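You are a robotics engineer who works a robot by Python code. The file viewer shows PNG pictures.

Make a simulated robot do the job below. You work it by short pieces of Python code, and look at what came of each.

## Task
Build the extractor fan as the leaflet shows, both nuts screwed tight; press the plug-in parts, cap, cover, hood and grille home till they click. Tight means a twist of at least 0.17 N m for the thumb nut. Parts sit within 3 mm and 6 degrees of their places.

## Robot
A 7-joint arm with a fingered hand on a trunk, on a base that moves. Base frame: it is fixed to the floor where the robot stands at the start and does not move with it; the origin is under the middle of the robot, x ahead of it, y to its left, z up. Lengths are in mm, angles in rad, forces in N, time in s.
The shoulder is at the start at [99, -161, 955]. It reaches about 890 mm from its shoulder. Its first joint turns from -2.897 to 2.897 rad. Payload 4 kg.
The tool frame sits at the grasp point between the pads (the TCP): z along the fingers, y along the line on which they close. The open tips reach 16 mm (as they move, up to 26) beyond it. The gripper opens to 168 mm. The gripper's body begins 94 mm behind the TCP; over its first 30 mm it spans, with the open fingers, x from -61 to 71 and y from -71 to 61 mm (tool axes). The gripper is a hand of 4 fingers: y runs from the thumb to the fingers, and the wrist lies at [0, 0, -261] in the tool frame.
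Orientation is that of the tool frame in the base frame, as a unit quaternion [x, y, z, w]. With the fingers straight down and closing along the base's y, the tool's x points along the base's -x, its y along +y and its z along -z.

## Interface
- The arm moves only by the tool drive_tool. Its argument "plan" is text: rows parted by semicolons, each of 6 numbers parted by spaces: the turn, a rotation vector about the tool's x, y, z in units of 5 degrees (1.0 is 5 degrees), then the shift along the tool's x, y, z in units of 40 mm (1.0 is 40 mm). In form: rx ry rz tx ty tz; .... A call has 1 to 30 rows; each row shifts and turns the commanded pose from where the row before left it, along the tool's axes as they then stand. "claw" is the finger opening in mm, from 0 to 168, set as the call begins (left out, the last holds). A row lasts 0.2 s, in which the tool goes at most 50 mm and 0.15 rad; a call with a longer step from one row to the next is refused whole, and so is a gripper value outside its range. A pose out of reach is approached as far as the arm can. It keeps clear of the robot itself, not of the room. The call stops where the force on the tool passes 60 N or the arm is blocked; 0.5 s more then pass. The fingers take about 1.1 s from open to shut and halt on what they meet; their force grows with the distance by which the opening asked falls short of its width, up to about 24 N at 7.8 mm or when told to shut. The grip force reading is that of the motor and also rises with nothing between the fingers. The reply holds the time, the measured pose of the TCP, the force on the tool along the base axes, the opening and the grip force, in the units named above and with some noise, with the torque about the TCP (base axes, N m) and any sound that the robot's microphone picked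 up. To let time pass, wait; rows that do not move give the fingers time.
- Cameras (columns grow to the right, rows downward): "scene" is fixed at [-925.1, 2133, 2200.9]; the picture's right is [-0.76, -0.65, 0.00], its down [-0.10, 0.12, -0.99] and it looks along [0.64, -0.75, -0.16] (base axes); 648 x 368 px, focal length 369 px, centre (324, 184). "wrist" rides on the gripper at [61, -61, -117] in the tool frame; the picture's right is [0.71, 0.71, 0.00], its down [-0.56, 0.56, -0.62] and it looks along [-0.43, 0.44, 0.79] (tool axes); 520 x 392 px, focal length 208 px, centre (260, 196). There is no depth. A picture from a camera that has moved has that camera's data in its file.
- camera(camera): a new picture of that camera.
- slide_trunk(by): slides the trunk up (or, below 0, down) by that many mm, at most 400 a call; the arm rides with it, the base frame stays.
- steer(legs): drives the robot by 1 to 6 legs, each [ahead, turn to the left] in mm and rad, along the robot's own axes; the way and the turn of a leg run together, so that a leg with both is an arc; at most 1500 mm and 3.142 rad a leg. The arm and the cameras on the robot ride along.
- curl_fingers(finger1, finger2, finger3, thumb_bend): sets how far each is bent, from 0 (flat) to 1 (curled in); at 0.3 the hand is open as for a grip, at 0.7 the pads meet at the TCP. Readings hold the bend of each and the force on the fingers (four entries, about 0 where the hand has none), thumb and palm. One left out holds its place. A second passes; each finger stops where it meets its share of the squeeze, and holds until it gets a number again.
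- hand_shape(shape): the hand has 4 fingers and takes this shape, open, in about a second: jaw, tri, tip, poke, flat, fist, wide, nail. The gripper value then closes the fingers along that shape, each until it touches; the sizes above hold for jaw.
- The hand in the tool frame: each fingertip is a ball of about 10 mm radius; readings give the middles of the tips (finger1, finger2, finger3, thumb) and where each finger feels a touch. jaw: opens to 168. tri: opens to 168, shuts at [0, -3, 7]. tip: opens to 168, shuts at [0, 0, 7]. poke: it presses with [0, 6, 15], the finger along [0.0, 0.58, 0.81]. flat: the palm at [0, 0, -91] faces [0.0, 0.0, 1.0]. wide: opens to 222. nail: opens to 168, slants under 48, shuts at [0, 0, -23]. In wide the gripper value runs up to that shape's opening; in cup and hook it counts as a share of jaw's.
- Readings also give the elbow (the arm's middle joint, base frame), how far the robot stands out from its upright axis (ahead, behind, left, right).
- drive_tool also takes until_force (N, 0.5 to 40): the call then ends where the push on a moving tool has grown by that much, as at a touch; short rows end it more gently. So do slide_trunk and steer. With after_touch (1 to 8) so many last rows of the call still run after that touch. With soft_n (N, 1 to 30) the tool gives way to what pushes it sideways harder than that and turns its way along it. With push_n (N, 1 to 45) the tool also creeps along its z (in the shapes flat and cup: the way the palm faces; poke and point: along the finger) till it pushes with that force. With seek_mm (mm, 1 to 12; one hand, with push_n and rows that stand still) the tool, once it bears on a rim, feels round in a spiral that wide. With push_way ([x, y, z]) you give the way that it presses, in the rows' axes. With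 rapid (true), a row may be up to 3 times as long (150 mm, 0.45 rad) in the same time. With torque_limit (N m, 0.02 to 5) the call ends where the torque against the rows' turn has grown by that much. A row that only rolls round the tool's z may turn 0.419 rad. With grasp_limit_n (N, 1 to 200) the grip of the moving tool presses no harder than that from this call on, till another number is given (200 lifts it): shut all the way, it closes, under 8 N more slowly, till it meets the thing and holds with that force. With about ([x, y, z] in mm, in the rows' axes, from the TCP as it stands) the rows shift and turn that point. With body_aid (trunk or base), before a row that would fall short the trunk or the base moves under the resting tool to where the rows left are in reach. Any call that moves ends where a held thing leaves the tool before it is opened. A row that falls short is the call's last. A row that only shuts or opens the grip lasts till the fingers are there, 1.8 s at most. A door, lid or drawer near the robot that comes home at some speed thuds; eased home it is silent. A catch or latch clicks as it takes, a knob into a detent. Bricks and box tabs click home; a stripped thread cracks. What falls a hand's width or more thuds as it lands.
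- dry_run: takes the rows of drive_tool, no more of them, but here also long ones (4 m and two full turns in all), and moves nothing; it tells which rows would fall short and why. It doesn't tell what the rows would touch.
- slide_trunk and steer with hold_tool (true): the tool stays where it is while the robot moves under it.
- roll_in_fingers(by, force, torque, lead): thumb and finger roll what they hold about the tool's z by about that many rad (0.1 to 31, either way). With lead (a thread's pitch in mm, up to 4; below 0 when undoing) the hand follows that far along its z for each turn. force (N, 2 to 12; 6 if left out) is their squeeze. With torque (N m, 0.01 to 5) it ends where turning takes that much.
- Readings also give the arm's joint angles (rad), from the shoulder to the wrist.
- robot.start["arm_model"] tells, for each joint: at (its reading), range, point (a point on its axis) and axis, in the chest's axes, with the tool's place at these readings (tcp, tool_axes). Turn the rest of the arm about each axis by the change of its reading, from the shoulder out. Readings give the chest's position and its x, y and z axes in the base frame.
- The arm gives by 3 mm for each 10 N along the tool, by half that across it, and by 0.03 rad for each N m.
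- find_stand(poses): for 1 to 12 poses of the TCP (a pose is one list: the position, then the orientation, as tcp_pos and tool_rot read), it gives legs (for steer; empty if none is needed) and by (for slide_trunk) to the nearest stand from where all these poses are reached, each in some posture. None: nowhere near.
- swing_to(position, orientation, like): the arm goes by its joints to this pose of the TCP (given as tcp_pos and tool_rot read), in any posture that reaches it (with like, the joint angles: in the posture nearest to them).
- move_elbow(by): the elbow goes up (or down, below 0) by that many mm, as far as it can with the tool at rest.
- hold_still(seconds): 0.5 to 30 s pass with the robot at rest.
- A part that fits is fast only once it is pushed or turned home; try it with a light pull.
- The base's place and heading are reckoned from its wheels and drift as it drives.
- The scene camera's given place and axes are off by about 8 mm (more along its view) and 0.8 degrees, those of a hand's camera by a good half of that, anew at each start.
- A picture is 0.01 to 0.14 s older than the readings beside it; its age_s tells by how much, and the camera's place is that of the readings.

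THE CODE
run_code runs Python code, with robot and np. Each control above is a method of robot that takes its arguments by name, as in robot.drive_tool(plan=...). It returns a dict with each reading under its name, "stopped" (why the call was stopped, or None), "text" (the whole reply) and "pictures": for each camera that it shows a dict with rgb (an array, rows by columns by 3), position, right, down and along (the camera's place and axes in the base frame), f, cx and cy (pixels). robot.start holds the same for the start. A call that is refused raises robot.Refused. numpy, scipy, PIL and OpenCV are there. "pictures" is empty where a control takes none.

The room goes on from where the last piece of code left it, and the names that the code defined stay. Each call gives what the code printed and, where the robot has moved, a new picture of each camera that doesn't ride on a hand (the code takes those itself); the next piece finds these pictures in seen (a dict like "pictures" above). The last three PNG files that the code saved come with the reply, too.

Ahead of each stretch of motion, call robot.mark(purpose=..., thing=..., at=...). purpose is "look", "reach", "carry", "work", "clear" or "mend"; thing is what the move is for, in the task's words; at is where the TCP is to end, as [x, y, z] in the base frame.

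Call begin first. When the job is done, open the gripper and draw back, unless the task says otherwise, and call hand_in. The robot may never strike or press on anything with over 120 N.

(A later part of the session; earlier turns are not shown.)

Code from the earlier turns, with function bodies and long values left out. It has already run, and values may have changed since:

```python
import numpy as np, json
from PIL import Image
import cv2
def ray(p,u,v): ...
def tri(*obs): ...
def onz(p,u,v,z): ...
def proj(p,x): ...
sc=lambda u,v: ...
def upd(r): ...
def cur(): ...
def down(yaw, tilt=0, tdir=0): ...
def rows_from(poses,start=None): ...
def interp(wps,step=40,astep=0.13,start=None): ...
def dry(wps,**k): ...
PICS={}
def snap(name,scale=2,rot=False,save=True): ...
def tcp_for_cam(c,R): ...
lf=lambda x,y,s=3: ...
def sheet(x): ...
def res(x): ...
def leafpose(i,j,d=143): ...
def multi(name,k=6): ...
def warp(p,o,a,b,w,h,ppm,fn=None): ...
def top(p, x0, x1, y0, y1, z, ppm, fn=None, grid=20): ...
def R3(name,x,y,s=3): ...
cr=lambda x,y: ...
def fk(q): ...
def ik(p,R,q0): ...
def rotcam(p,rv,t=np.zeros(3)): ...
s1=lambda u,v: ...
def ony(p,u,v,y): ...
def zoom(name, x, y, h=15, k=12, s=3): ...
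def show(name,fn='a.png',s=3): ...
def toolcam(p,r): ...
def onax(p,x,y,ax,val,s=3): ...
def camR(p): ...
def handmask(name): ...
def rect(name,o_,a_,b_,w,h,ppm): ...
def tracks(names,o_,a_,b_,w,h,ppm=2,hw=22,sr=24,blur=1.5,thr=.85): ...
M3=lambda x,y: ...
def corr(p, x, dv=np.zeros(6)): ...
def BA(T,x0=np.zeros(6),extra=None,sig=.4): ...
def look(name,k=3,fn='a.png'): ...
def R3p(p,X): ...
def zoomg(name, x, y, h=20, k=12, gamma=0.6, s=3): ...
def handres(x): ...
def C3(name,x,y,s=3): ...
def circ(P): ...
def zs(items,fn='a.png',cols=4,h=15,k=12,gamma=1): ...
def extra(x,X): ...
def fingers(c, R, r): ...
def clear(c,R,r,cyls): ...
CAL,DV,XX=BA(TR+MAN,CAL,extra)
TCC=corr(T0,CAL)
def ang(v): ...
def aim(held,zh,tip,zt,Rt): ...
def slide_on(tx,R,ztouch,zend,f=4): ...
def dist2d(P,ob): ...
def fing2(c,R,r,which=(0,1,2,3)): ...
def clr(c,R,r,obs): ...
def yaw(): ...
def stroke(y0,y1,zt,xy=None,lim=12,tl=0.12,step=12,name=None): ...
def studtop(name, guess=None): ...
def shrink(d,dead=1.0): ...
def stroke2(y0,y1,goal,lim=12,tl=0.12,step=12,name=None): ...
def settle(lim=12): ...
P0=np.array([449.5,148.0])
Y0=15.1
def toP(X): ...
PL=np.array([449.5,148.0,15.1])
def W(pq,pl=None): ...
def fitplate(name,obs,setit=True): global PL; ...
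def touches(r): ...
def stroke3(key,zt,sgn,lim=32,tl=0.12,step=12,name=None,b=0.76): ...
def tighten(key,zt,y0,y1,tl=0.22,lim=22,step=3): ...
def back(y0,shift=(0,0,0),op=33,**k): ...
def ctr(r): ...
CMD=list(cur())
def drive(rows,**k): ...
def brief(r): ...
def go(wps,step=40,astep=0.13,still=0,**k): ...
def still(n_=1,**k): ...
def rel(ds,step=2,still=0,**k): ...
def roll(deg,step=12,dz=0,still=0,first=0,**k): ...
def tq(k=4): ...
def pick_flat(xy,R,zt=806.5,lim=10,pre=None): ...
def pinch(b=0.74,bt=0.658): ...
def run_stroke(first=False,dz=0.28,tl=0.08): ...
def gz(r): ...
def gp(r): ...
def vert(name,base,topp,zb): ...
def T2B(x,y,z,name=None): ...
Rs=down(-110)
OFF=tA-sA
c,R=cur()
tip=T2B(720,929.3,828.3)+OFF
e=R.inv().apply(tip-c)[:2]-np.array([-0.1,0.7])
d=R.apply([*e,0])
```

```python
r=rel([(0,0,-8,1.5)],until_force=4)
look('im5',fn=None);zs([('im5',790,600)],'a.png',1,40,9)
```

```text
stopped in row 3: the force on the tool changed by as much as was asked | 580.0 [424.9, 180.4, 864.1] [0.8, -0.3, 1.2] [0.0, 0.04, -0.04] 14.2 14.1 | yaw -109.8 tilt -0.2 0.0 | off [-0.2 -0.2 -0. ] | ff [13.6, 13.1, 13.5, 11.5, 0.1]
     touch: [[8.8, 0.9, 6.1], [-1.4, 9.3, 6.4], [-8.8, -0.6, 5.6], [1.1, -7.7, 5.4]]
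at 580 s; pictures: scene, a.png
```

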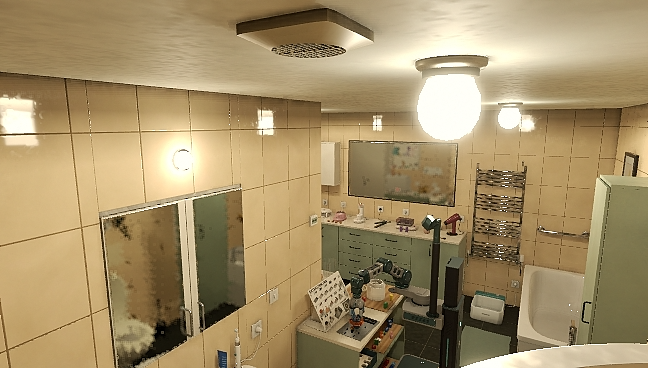

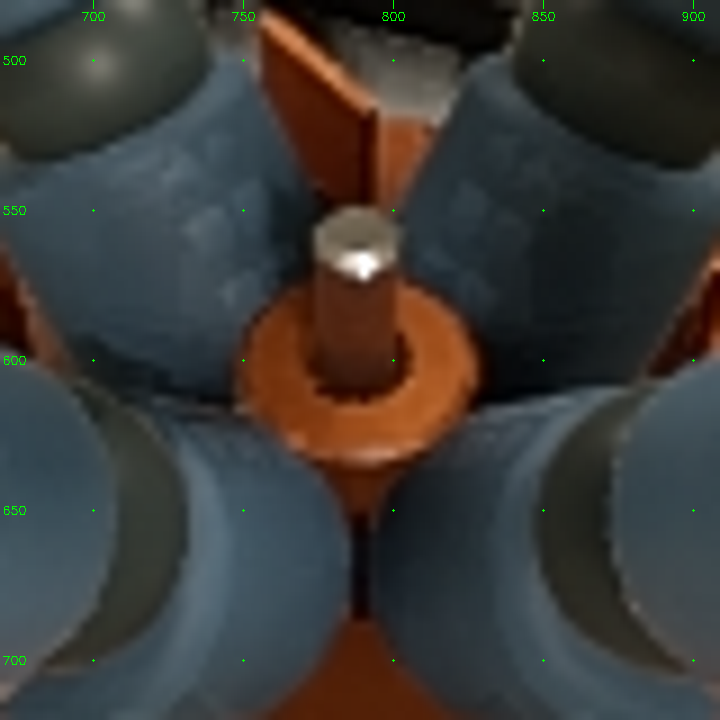

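```python
SH=(cur()[0]+cur()[1].apply([0.0,0.2,0]))[:2];print('shaft',SH)
robot.mark(purpose='clear',thing='impeller',at=[425,180,915])
r=still(1,claw=26)
c=CMD[0].copy();Rc=down(-94)
r=go([((c[0],c[1],885),Rs,11),((c[0],c[1],912),Rs,27)])
look('im6',fn='b.png')
robot.mark(purpose='reach',thing='red cap',at=[830.4,-210,808])
wps=[((440,120,925),down(-108),35),((505,-95,930),down(-102),48),((620,-165,930),down(-99),48),((800,-200,905),Rc,48),((830.4,-210,868),Rc,25)]
print(dry(wps)['text'][:30])
r=go(wps,claw=30,still=1)
look('cp1')
```

```text
shaft [425.08818726 180.33228334]
ok | 581.3 [425.9, 180.3, 863.8] [-0.4, 0.3, -0.3] [0.01, 0.0, -0.03] 26.7 0.1 | yaw -109.8 tilt -0.2 0.0 | off [ 0.8 -0.3 -0.3] | ff [0.0, 0.1, 0.0, 0.1, 0.0]
     mean force: [0.2, -0.05, 0.51]
ok | 582.4 [426.1, 181.1, 910.2] [-1.2, 0.6, 0.4] [0.01, -0.01, -0.01] 27.3 0.1 | yaw -110.3 tilt 0.0 0.0 | off [ 0.7  0.3 -1.3] | ff [0.0, 0.0, 0.0, 0.0, 0.0]
16 every row is in reach
fingertips at the last pose, as now bent (base frame): [[832.0, -187.0, 863.0], [853.0, -211.0, 862.0], [830.0, -231.0, 862.0], [809.0, -208.0, 862.0]]
every row is in reach
fingerti
ok | 586.2 [830.6, -210.0, 867.7] [0.5, 0.1, -0.8] [-0.01, -0.02, 0.02] 30.8 0.0 | yaw -93.8 tilt -0.0 -0.2 | off [ 0.1  0.  -0.2] | ff [0.0, 0.0, 0.0, 0.0, 0.0]
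at 586 s; pictures: scene, b.png, a.png
```

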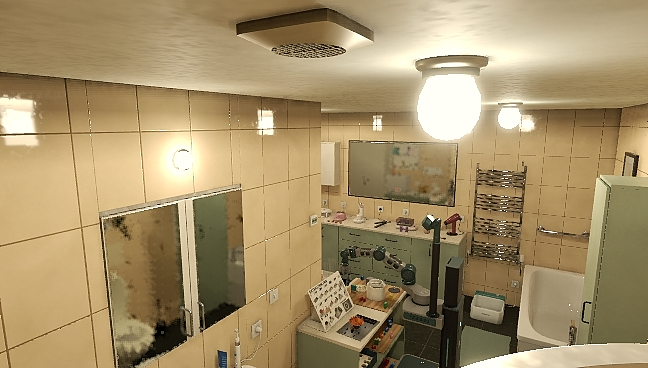

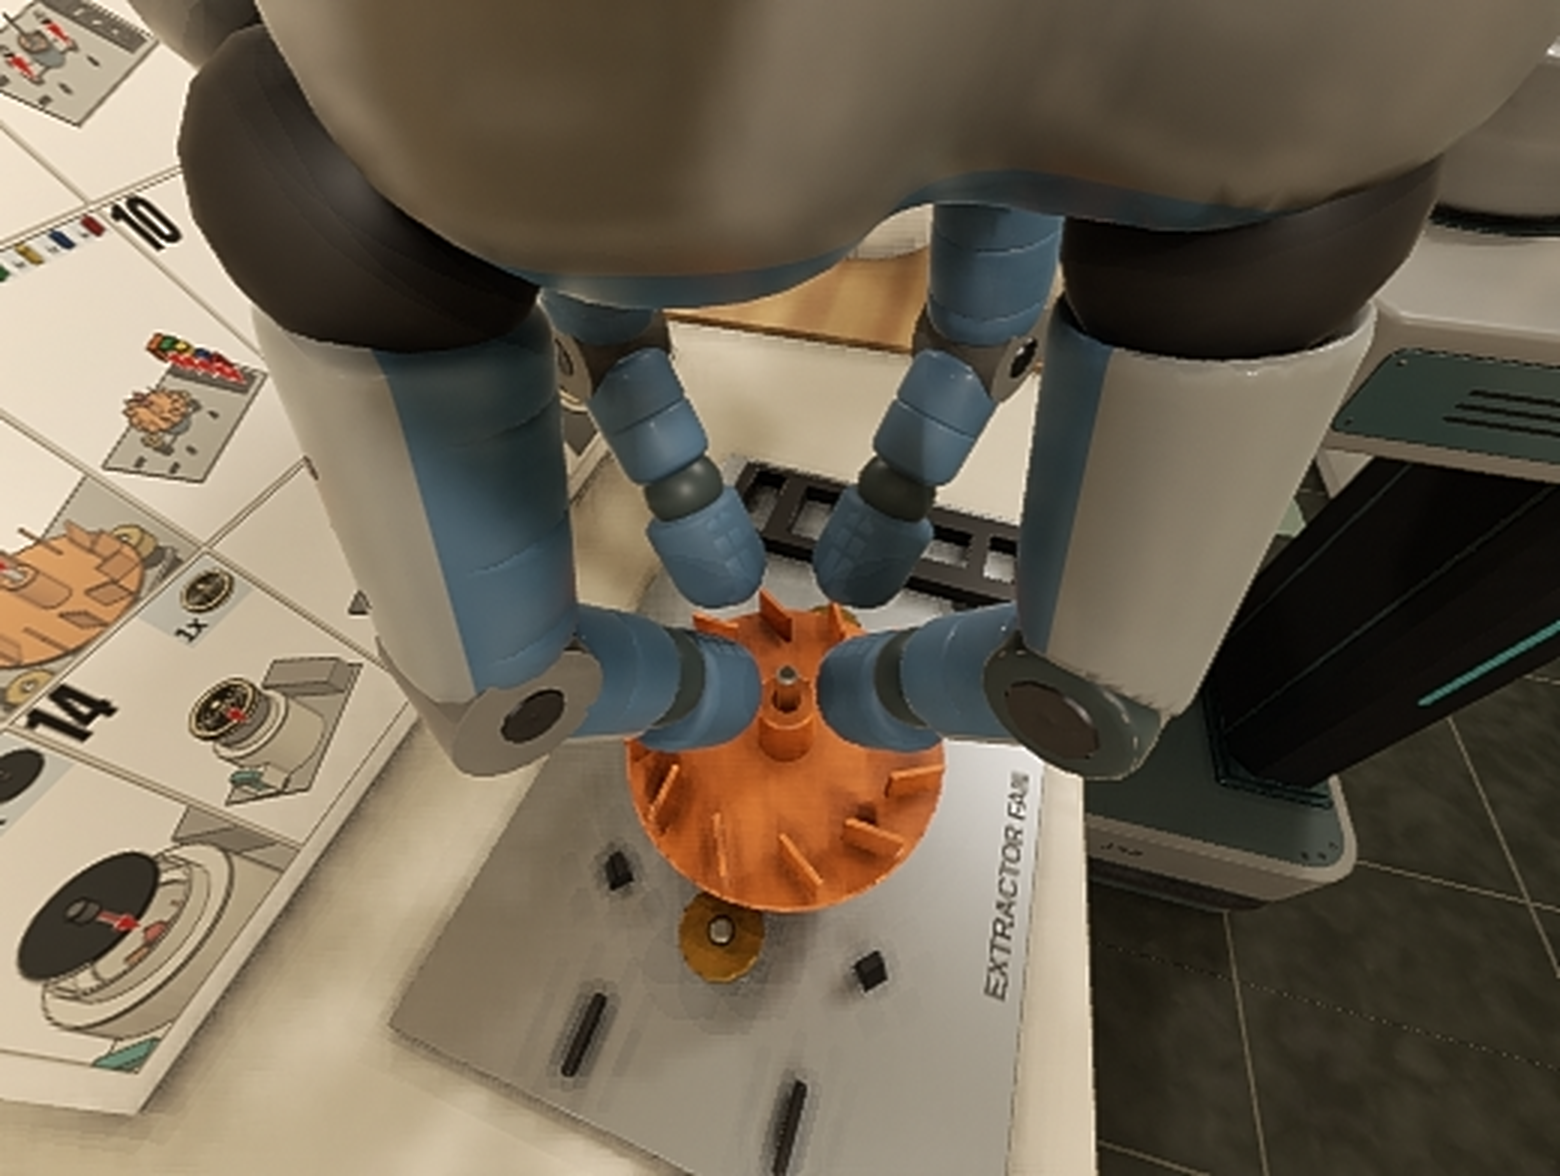

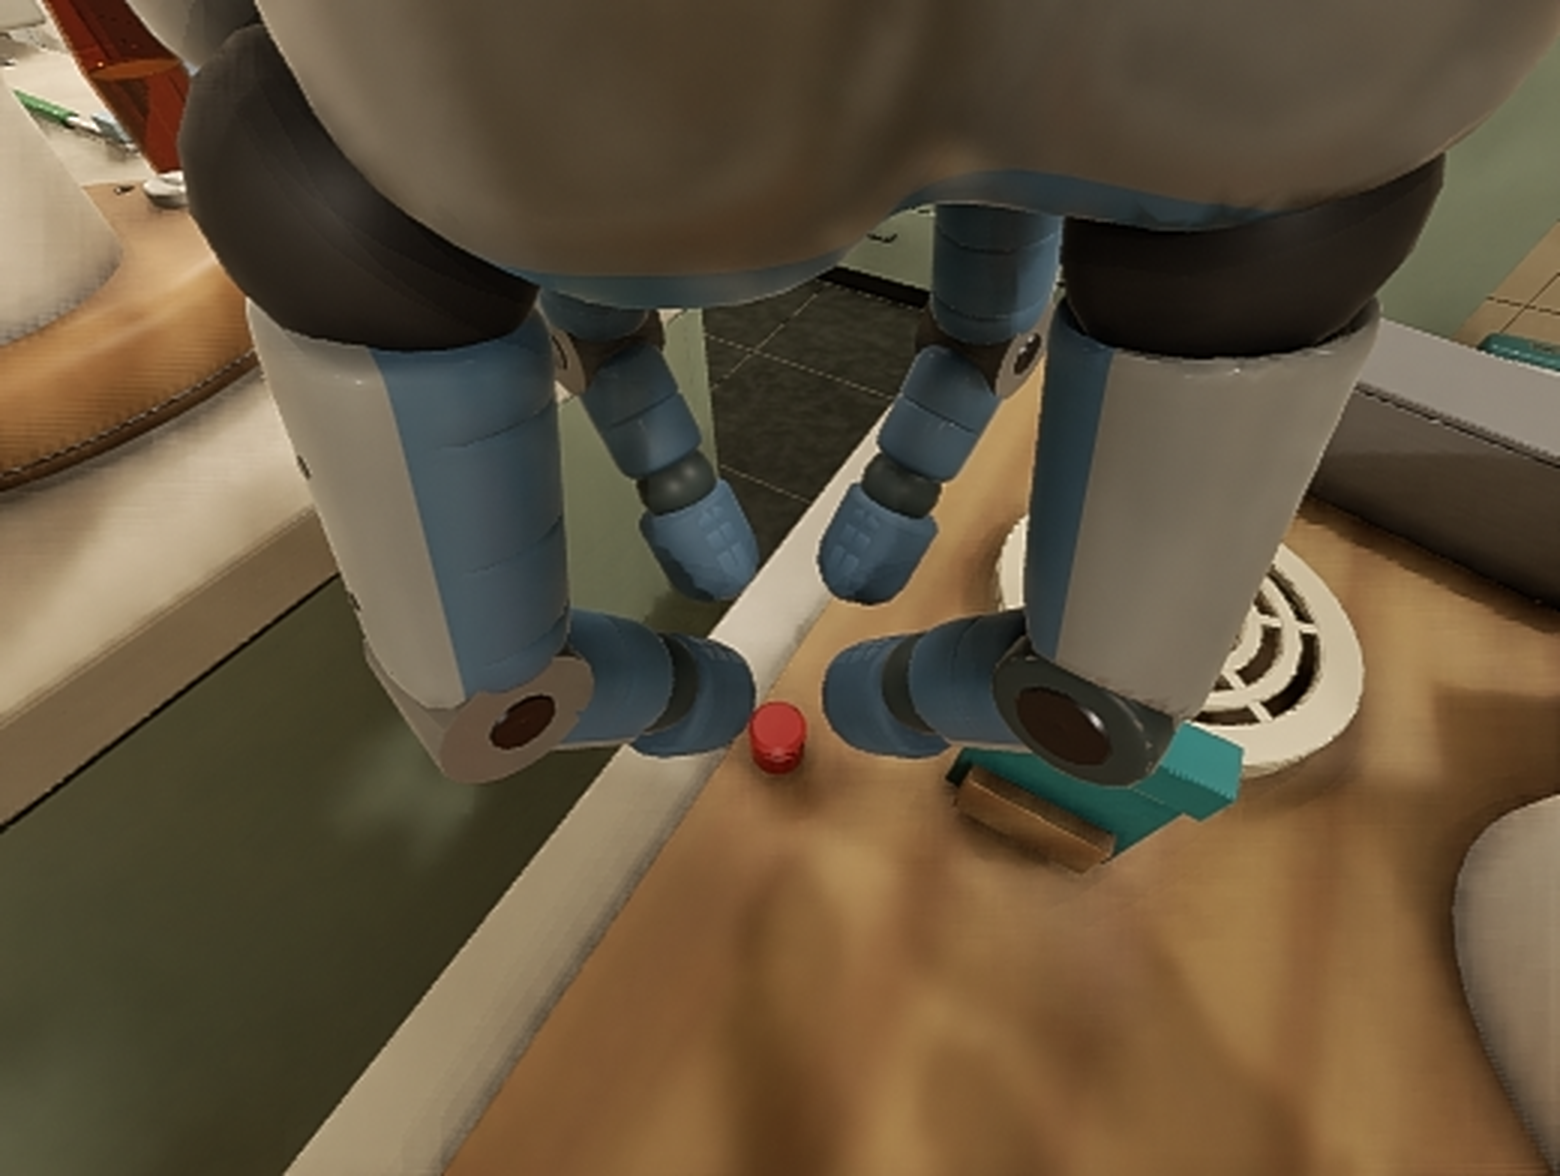

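```python
zs([('cp1',778,738),('im1',830,500)],'a.png',2,20,14)
for z in (803,806,809,812): print(z,T2B(778,725,z).round(1),np.linalg.norm(T2B(805,725,z)-T2B(751,725,z)).round(1), T2B(830,490,z,'im1').round(1))
print(T2B(778,773,788.7))
```

```text
803 [ 833.2 -209.1  803. ] 16.9 [ 834.3 -208.3  803. ]
806 [ 832.2 -208.   806. ] 16.6 [ 831.3 -207.3  806. ]
809 [ 831.2 -207.   809. ] 16.3 [ 828.3 -206.2  809. ]
812 [ 830.3 -205.9  812. ] 16.1 [ 825.4 -205.2  812. ]
[ 826.67429391 -201.58835441  788.7       ]
at 586 s; pictures: a.png
```

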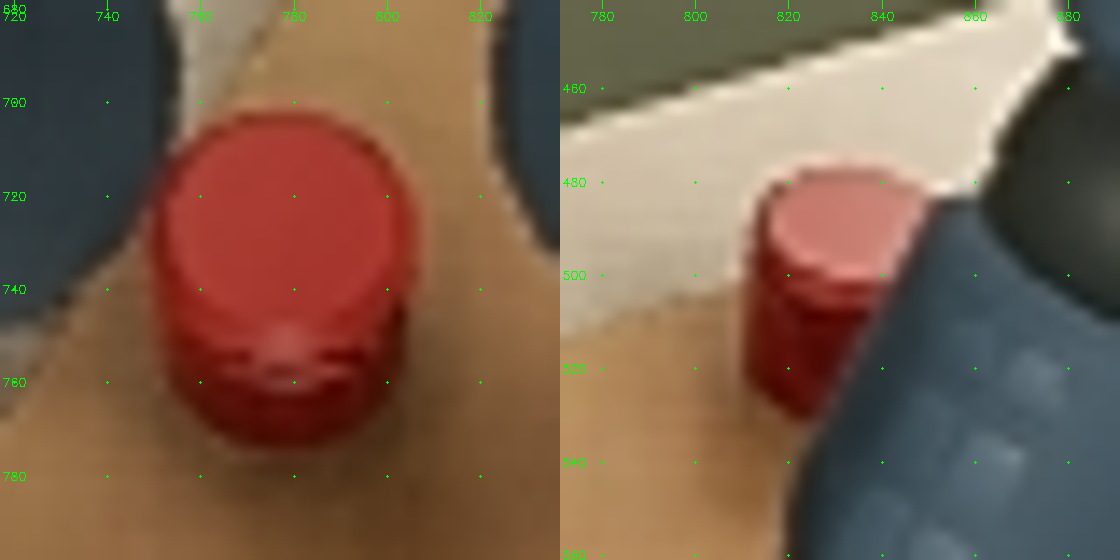

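```python
xy=np.array([832.2,-208.0])
r=go([((*xy,832),Rc,18),((*xy,822),Rc,10)])
r=go([((*xy,807.3),Rc,4)],until_force=3)
if r['stopped'] and cur()[0][2]>810: raise RuntimeError('touch')
r=still(4,claw=0,grasp_limit_n=18);print(r['fingertips'],ctr(r));zc=cur()[0][2]
if min(r['finger forces'][i] for i in (0,1,2,4))<4: raise RuntimeError('grip')
robot.mark(purpose='carry',thing='red cap',at=[425,180.3,885])
c=CMD[0].copy()
wps=[((c[0],c[1],822),Rc,8),((c[0],c[1]+3,880),Rc,28),((790,-190,920),Rc,42),((620,-160,932),down(-99),48),((500,-90,932),down(-103),48),((440,120,920),down(-109),48),((431,166,910),Rs,20)]
r=go(wps,still=1)
look('cp2')
```

```text
ok | 587.3 [831.7, -207.6, 821.5] [-1.0, 0.4, -0.2] [0.0, -0.03, 0.0] 30.8 0.0 | yaw -93.8 tilt 0.1 -0.2 | off [-0.4  0.3 -0.3] | ff [0.0, 0.0, 0.0, 0.1, 0.0]
ok | 588.6 [831.4, -207.7, 806.7] [-0.8, -0.4, -0.3] [0.04, -0.01, -0.02] 30.8 0.0 | yaw -93.8 tilt 0.1 -0.2 | off [-0.8  0.3 -0.6] | ff [0.0, 0.0, 0.0, 0.1, 0.0]
ok | 590.2 [831.3, -207.6, 806.8] [0.3, -0.6, -0.8] [0.04, 0.0, -0.01] 16.4 17.5 | yaw -93.8 tilt 0.1 -0.2 | off [-0.9  0.4 -0.5] | ff [16.0, 15.3, 15.9, 16.1, 0.0]
     mean force: [0.19, -0.03, 0.22] | touch: [[9.6, 0.0, 5.3], [0.5, 9.0, 3.9], [-7.9, -0.6, 4.7], [-0.7, -7.8, 5.0]]
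[[15.8, 0.0, 5.4], [0.0, 16.3, 5.5], [-13.5, 0.6, 6.1], [-0.4, -15.0, 4.7]] [0.8, 0.6, 0]
ok | 595.0 [430.3, 167.1, 911.7] [0.2, 0.2, 0.0] [-0.04, -0.01, 0.0] 16.6 17.7 | yaw -110.2 tilt -0.4 0.2 | off [-0.5  0.8  1.2] | ff [17.0, 14.5, 16.1, 15.0, 0.0]
     touch: [[9.5, 0.4, 5.5], [0.4, 9.9, 4.0], [-7.9, -0.4, 5.5], [0.0, -8.1, 4.6]]
at 595 s; pictures: scene, a.png
```

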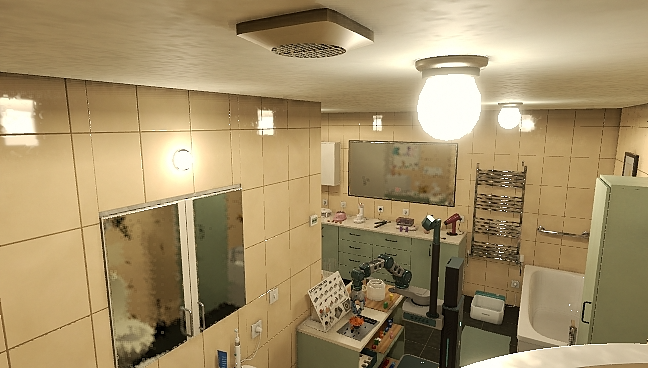

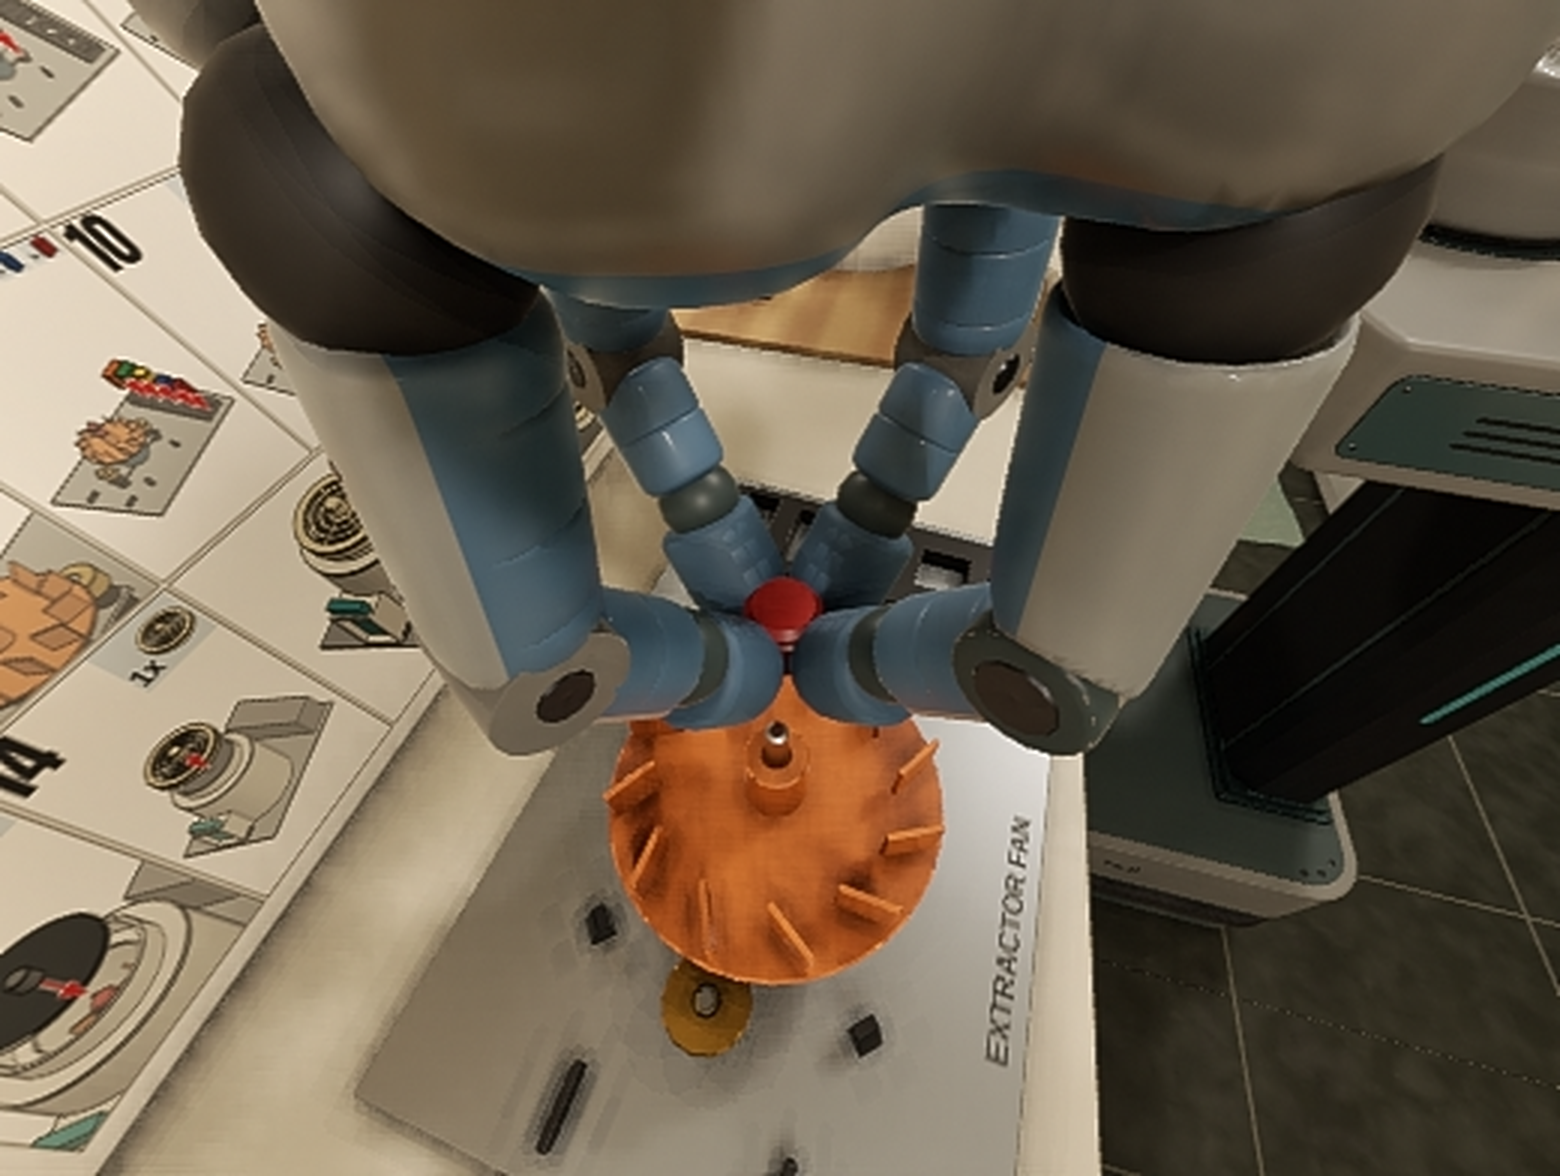

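```python
zs([('cp2',785,620),('cp2',776,750)],'a.png',2,22,14)
```

```text
at 595 s; pictures: a.png
```

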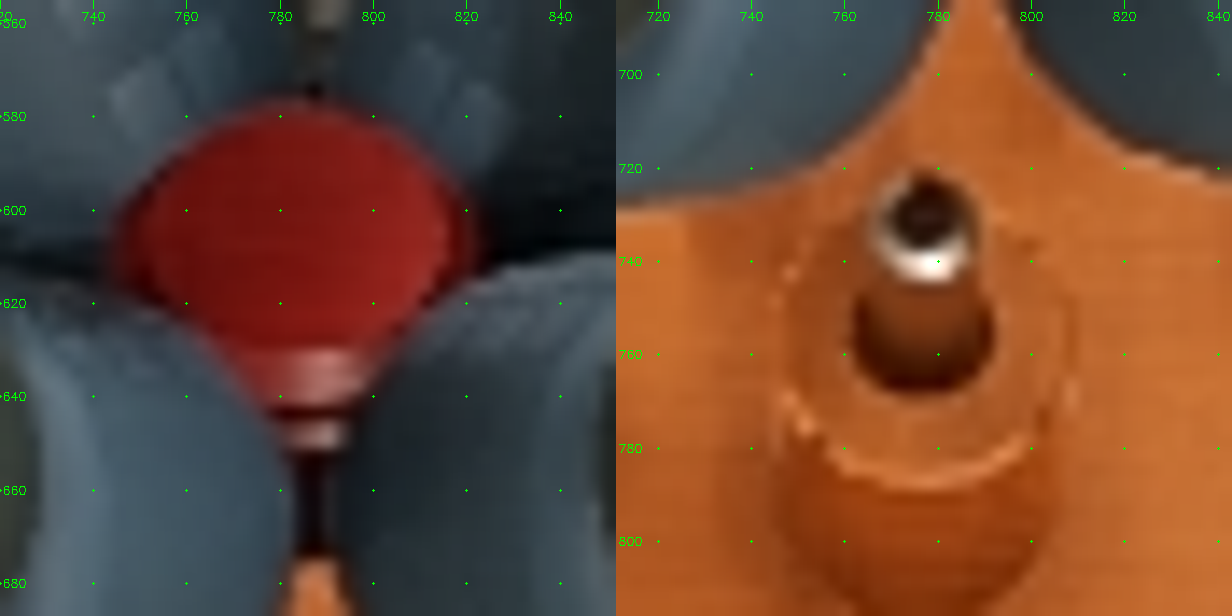

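```python
print(onax(TCC,783.5,604,2,0.5),R3p(TCC,[0.7+9*.707,0.7-9*.707,18]))
tip=T2B(776.5,730.5,880.3);c,R=cur();hb=np.array([0.6,0.8,18]);d=tip-(c+R.apply(hb));print(tip,d)
r=rel([(d[0],d[1],-5,8),(0,0,-4,4)],still=1)
look('cp3',fn=None);zs([('cp3',785,700)],'a.png',1,30,12)
```

```text
[0.  1.3 0.5] [783. 679.]
[425.67241949 182.76168269 880.3       ] [ -5.53817167  15.49576782 -13.39602   ]
ok | 596.0 [426.5, 181.3, 902.3] [-0.2, 0.3, 0.7] [-0.01, 0.01, 0.0] 15.7 17.8 | yaw -110.1 tilt -0.2 0.3 | off [ 1.2 -0.5  0.8] | ff [17.0, 14.9, 15.8, 14.6, 0.0]
     touch: [[10.5, 0.4, 5.3], [0.4, 9.2, 4.5], [-8.3, -0.2, 5.1], [0.1, -7.8, 4.4]]
at 596 s; pictures: scene, a.png
```

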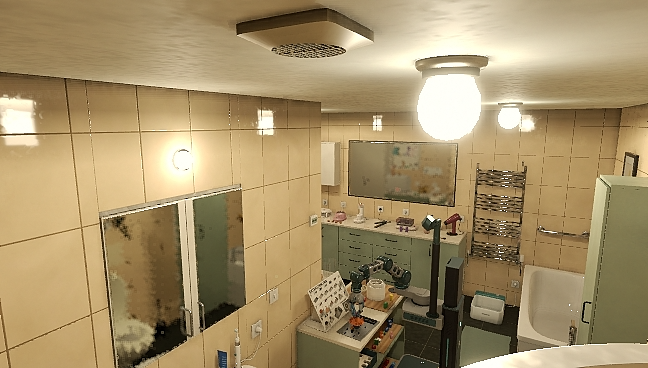

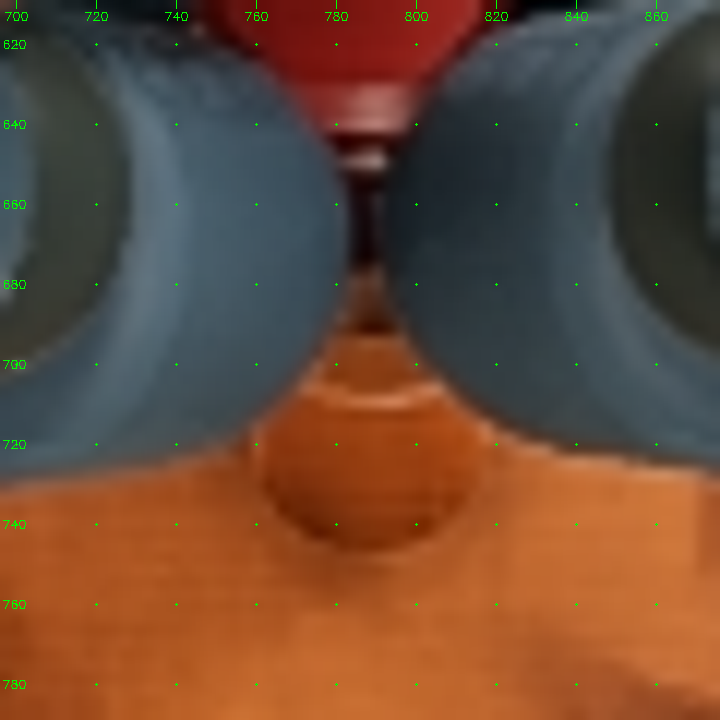

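```python
off2=T2B(776.5,730.5,880.3,'cp2')-T2B(776.5,787,865.5,'cp2')
tip=T2B(789.5,709.5,865.5)+off2;c,R=cur();hb=np.array([0.2,1.2,18]);d=tip-(c+R.apply(hb));print(tip,d)
if np.linalg.norm(d[:2])>2.8: raise RuntimeError('off')
r=rel([(d[0]*.85,d[1]*.85,-2,2),(0,0,-18,1.5)],until_force=4)
```

```text
[426.22451628 179.62267555 880.3       ] [-1.38258308 -1.39069998 -3.99521793]
stopped in row 8: the force on the tool changed by as much as was asked | 598.1 [425.2, 180.4, 895.5] [0.3, -1.5, 1.5] [-0.01, -0.03, -0.01] 15.5 18.1 | yaw -110.1 tilt -0.2 0.3 | off [ 1.1 -0.2  0. ] | ff [17.0, 15.7, 16.5, 14.6, 0.0]
     touch: [[9.8, -0.4, 4.9], [-0.4, 8.5, 5.0], [-7.7, 0.4, 6.3], [-0.1, -8.4, 4.7]]
at 598 s; pictures: scene
```

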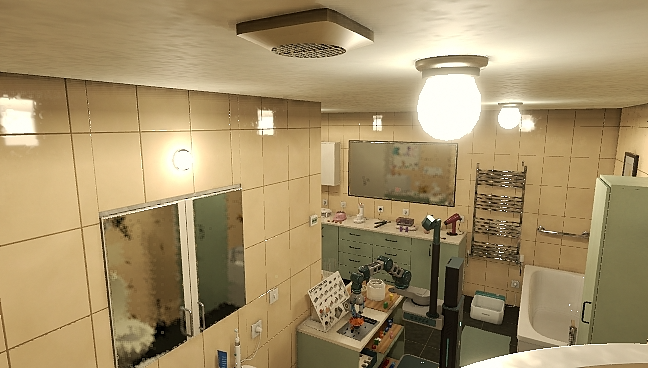

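```python
robot.mark(purpose='work',thing='red cap',at=[425,180.3,883])
r=still(3,push_n=8,seek_mm=2)
```

```text
stopped in row 3: it sank and bears again, or is held from two sides | 608.4 [424.7, 180.0, 884.0] [1.5, -1.2, 1.3] [0.02, 0.01, -0.03] 16.1 18.3 | yaw -110.2 tilt -0.1 0.1 | off [0. 0. 0.] | ff [17.4, 15.1, 17.3, 13.8, 0.1]
     mean force: [0.65, -0.53, 5.42] | touch: [[10.5, 0.3, 4.7], [0.3, 8.4, 4.4], [-7.5, -0.6, 4.7], [0.5, -8.6, 5.1]] | the tool went since the first touch: [0.2, -0.5, -1.1] | heard: snap
at 608 s; pictures: scene
```

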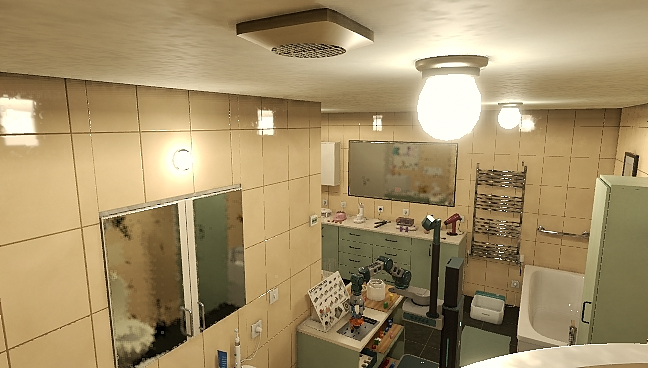

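```python
r=rel([(0,0,4,0.8)],until_force=3.5)
```

```text
stopped in row 5: the force on the tool changed by as much as was asked | 609.8 [424.8, 180.1, 884.1] [1.5, -1.5, -0.4] [-0.01, 0.0, 0.04] 16.1 18.3 | yaw -110.2 tilt -0.1 0.1 | off [ 0.1  0.1 -0.7] | ff [17.2, 14.9, 17.2, 13.9, 0.1]
     touch: [[10.4, -0.3, 4.8], [0.3, 9.6, 5.2], [-7.7, -0.2, 5.2], [0.6, -8.4, 5.1]]
at 610 s; pictures: scene
```

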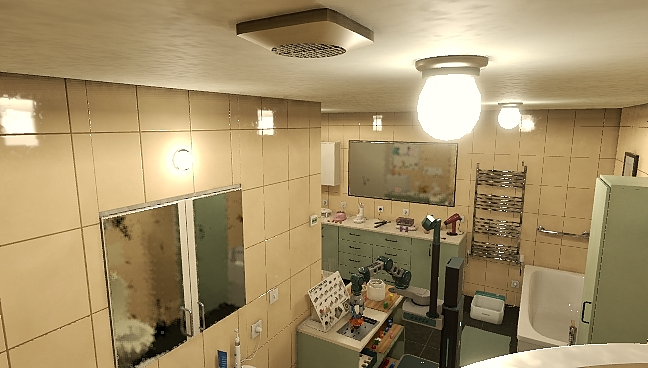

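```python
robot.mark(purpose='clear',thing='red cap',at=[425,180,915])
r=still(1,claw=30)
c=CMD[0].copy()
r=go([((c[0],c[1],896),Rs,6),((c[0],c[1],918),Rs,22)])
look('cp4',fn='b.png')
```

```text
ok | 610.7 [424.4, 180.5, 884.2] [-0.4, 0.5, 0.1] [0.01, -0.01, -0.01] 30.0 0.2 | yaw -110.2 tilt -0.0 0.3 | off [-0.3  0.5 -0.6] | ff [0.0, 0.0, 0.0, 0.0, 0.0]
     mean force: [0.44, -0.45, -0.22]
ok | 611.7 [424.3, 180.6, 916.9] [0.3, -0.4, 0.0] [-0.01, -0.03, 0.01] 30.7 0.1 | yaw -110.2 tilt 0.0 0.2 | off [-0.3  0.4 -0.8] | ff [0.1, 0.1, 0.0, 0.0, 0.0]
at 612 s; pictures: scene, b.png
```

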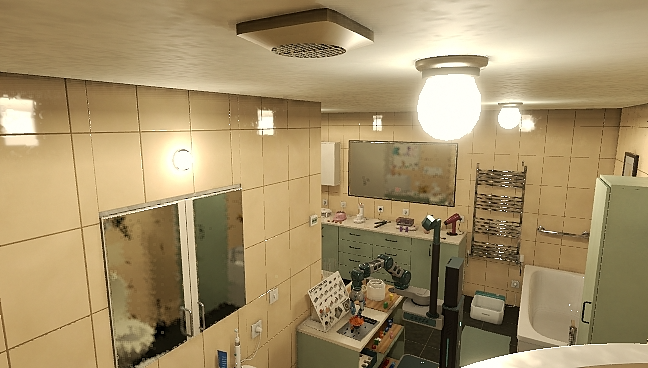

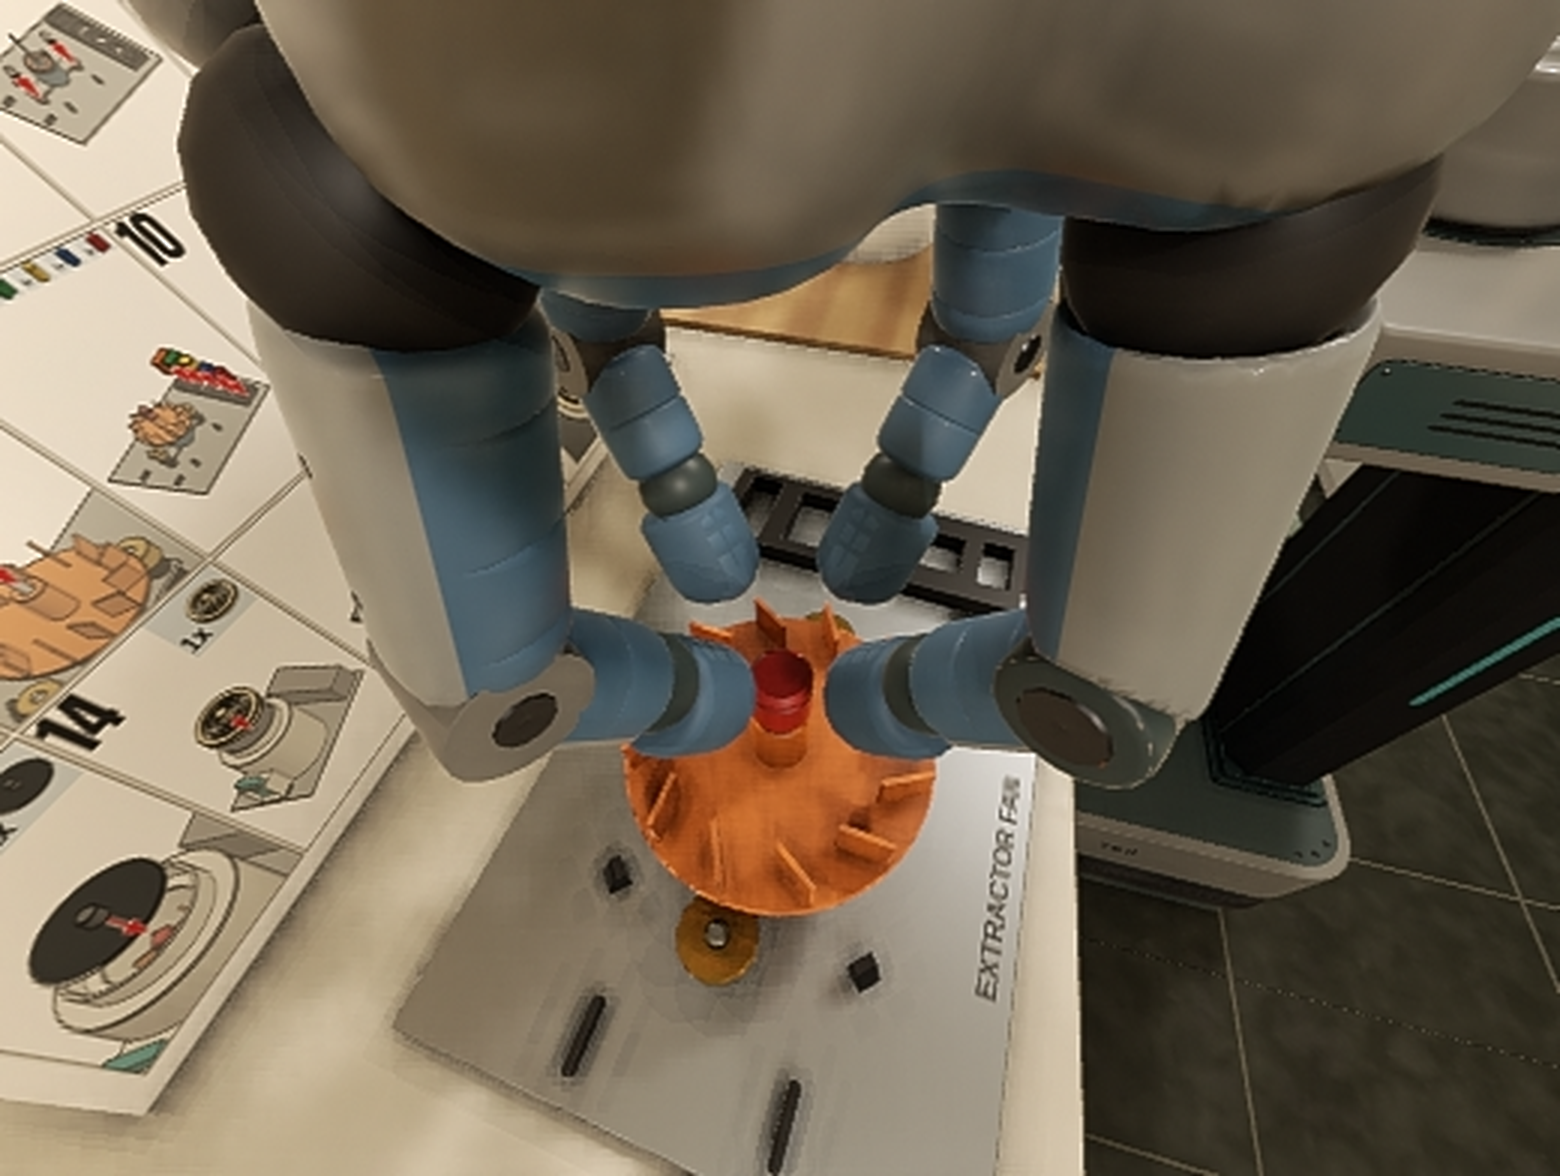

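```python
def ptop(name,pl,p0,p1,q0,q1,z,ppm,gamma=0.6,grid=10):
    # picture: right = -p ... left = +p ; down = +q
    a_=np.radians(pl[2]);ep=np.array([np.cos(a_),np.sin(a_),0]);eq=np.array([-np.sin(a_),np.cos(a_),0])
    im=warp(corr(PICS[name],CAL),W((p1,q0,z),pl),-ep,eq,p1-p0,q1-q0,ppm).astype(float)
    im=(255*(im/255)**gamma).astype(np.uint8).copy()
    for p in range(int(np.ceil(p0/grid))*grid,int(p1)+1,grid):
        u=int((p1-p)*ppm);cv2.putText(im,str(p),(u-10,12),0,.4,(0,255,0),1)
        for q in range(int(np.ceil(q0/grid))*grid,int(q1)+1,grid): cv2.circle(im,(u,int((q-q0)*ppm)),1,(0,255,0),-1)
    for q in range(int(np.ceil(q0/grid))*grid,int(q1)+1,grid): cv2.putText(im,str(q),(0,int((q-q0)*ppm)+4),0,.4,(0,255,0),1)
    cv2.putText(im,name,(40,30),0,.6,(0,255,255),2)
    return im
PL0=[P0[0],P0[1],Y0]
ims=[ptop(n,pl,-95,95,-140,-72,796,7) for n,pl in [('n2s7',PL),('s4b',PL0),('s1a',PL0)]]
Image.fromarray(np.vstack(ims)).save('a.png')
ims=[ptop(n,pl,-95,95,-140,-72,796,7) for n,pl in [('s4a',PL0),('m3',PL0),('n2b',PL)]]
Image.fromarray(np.vstack(ims)).save('b.png')
```

```text
at 612 s; pictures: a.png, b.png
```

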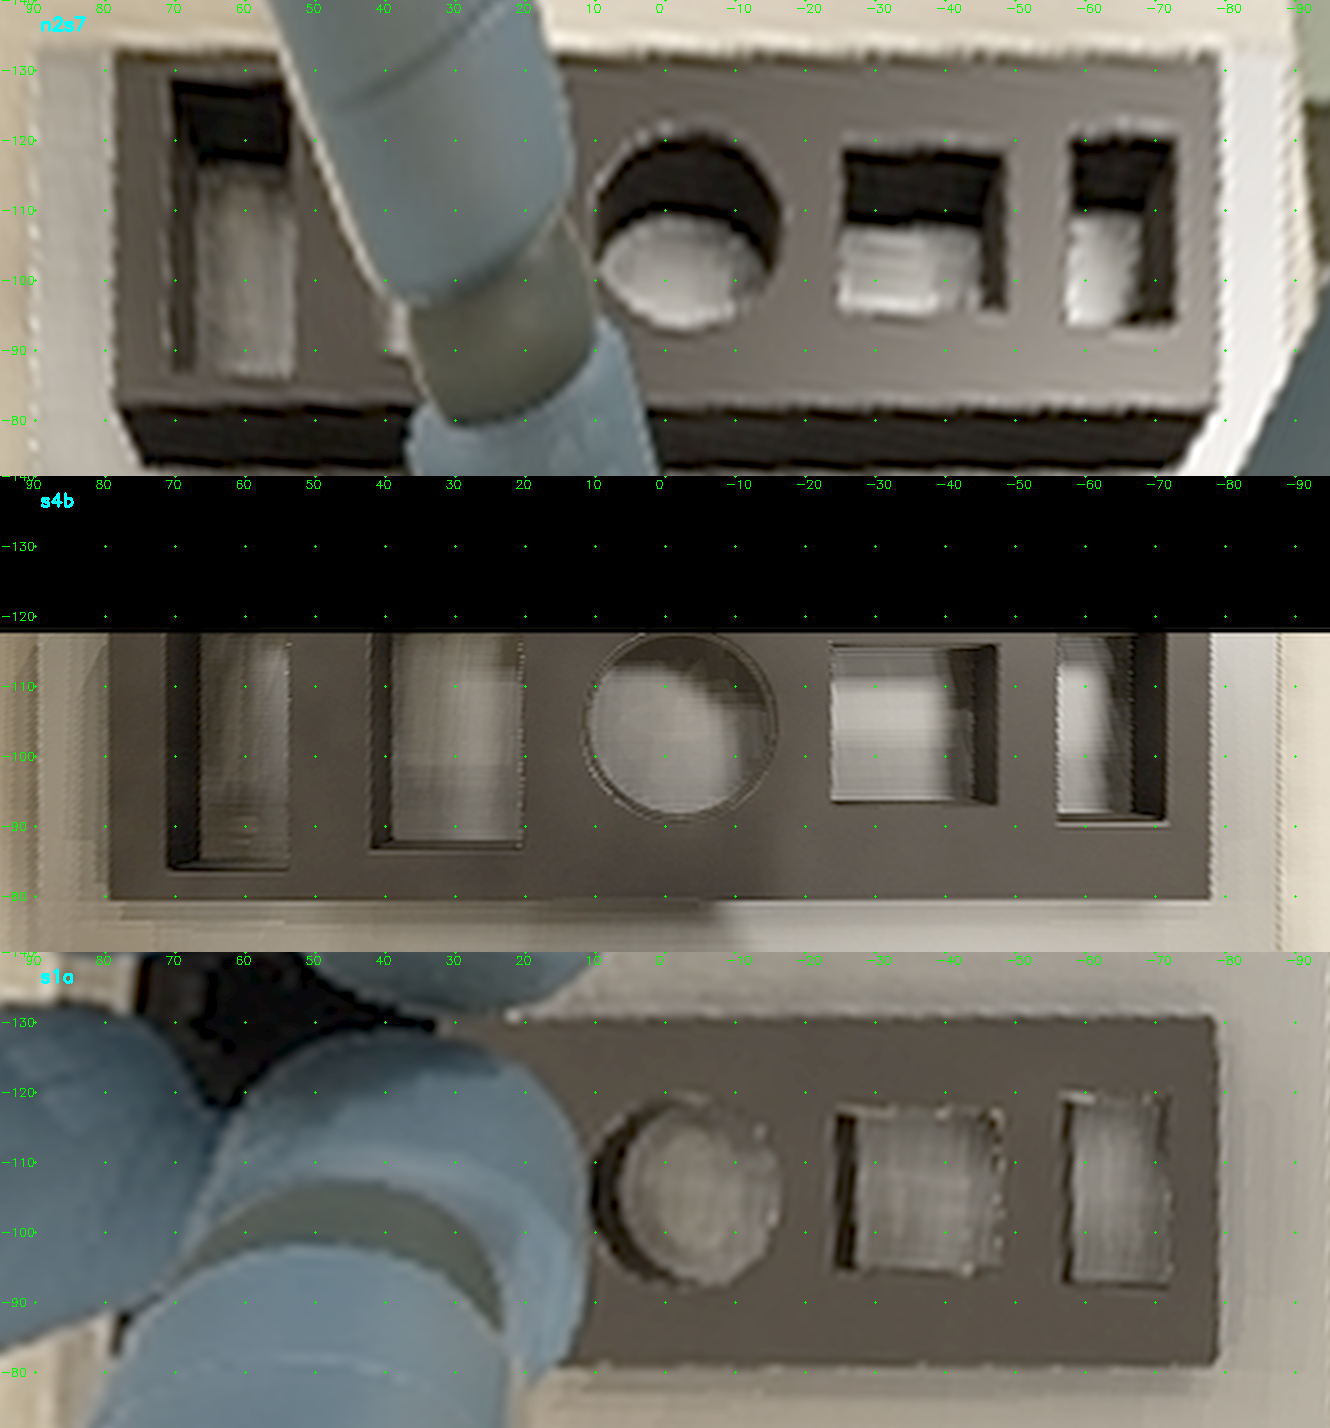

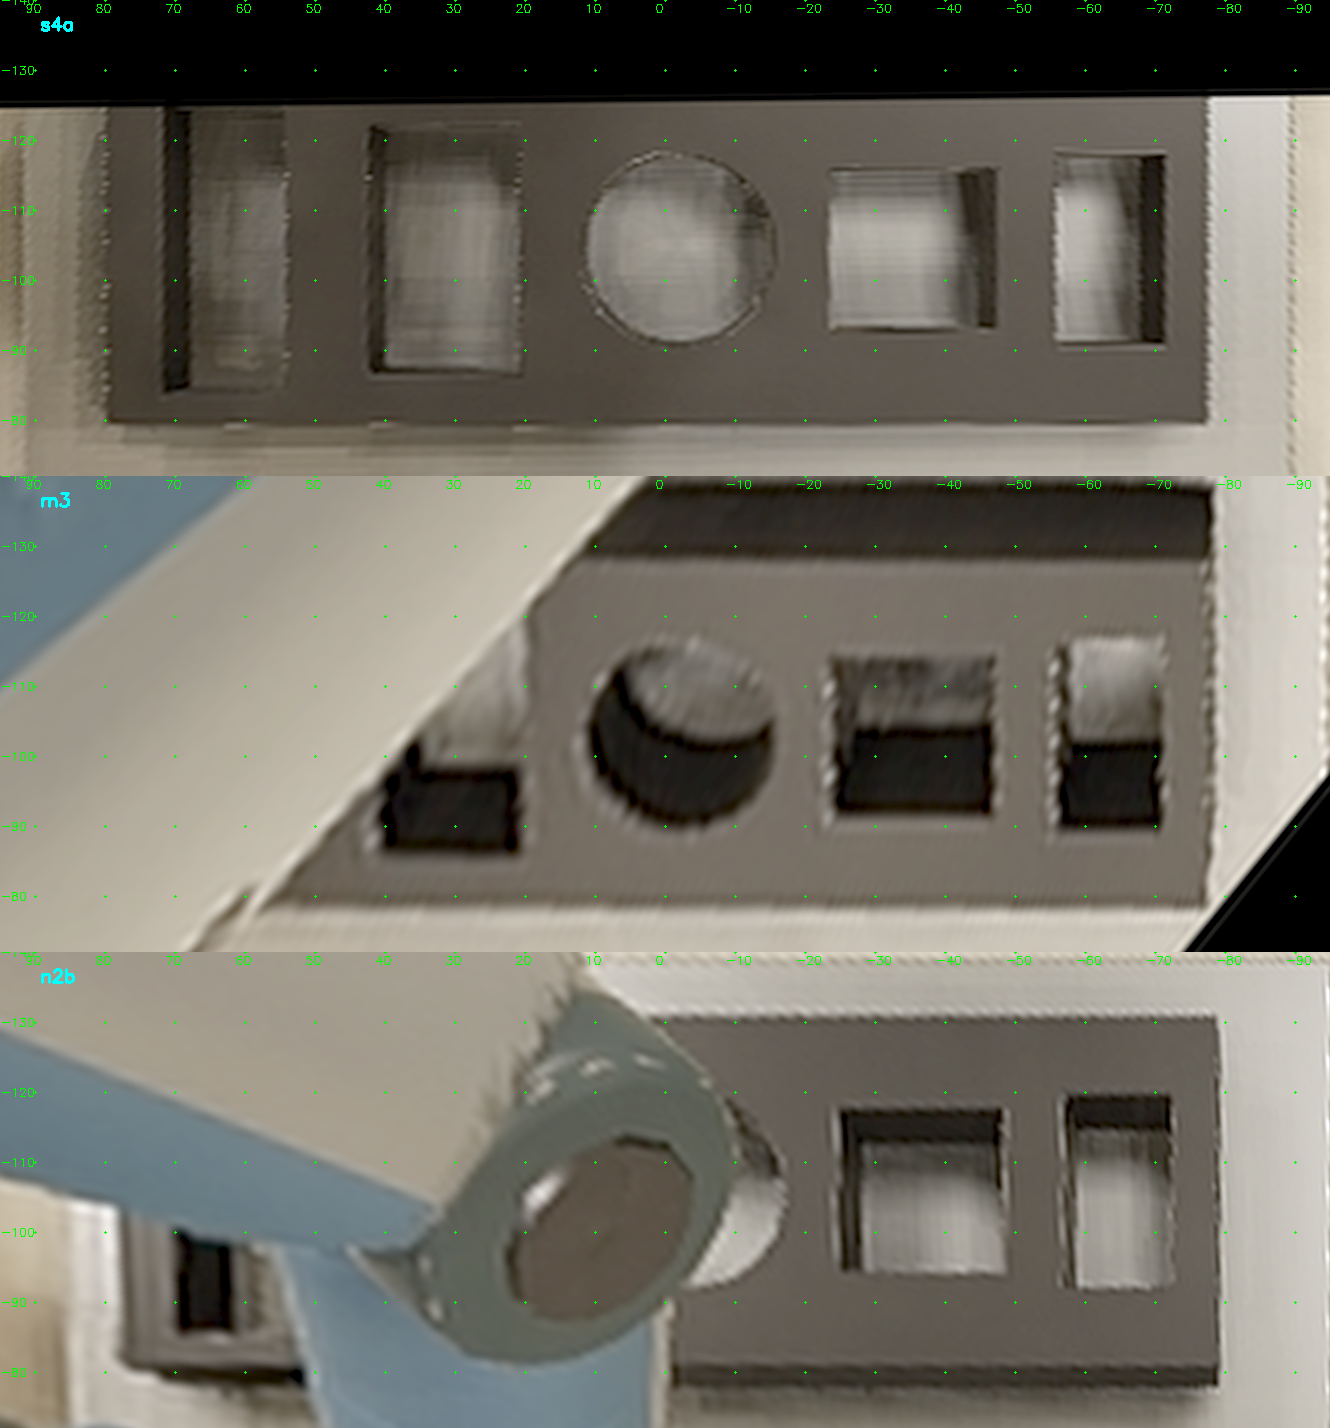

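```python
SOCK={'orange':(61.85,-106),'green':(30.45,-106),'yellow':(-3.15,-106),'blue':(-36.4,-106),'red':(-64.6,-106)}
X=np.array([615,-182,815.]);its=[]
for k,p in PICS.items():
    try:
        u=R3p(corr(p,CAL),X);d=np.linalg.norm(np.array(p['position'])-X)
        if -30<u[0]<1590 and 250<u[1]<1250 and (X-np.array(p['position']))@np.array(p['along'])>0 and d<420: print(k,u,round(d),np.round(p['position']))
    except Exception as e: pass
zs([('parts1',712,650),('im1',920,1080),('sp1',90,840),('sp4',90,820)],'a.png',2,40,8)
```

```text
plate1 [1501.  553.] 407 [ 393.   91. 1019.]
parts1 [711. 658.] 343 [ 446. -249. 1106.]
s1a [1277.  518.] 370 [ 382.   16. 1024.]
b1a [597. 349.] 373 [ 405. -427. 1002.]
m1 [875. 553.] 267 [ 445. -230. 1015.]
m2 [906. 386.] 213 [ 445. -231.  934.]
m3 [892. 524.] 254 [ 444. -227.  998.]
n1a [943. 382.] 312 [ 396. -326.  985.]
sp1 [ 18. 827.] 285 [ 398. -223.  995.]
at 612 s; pictures: a.png
```

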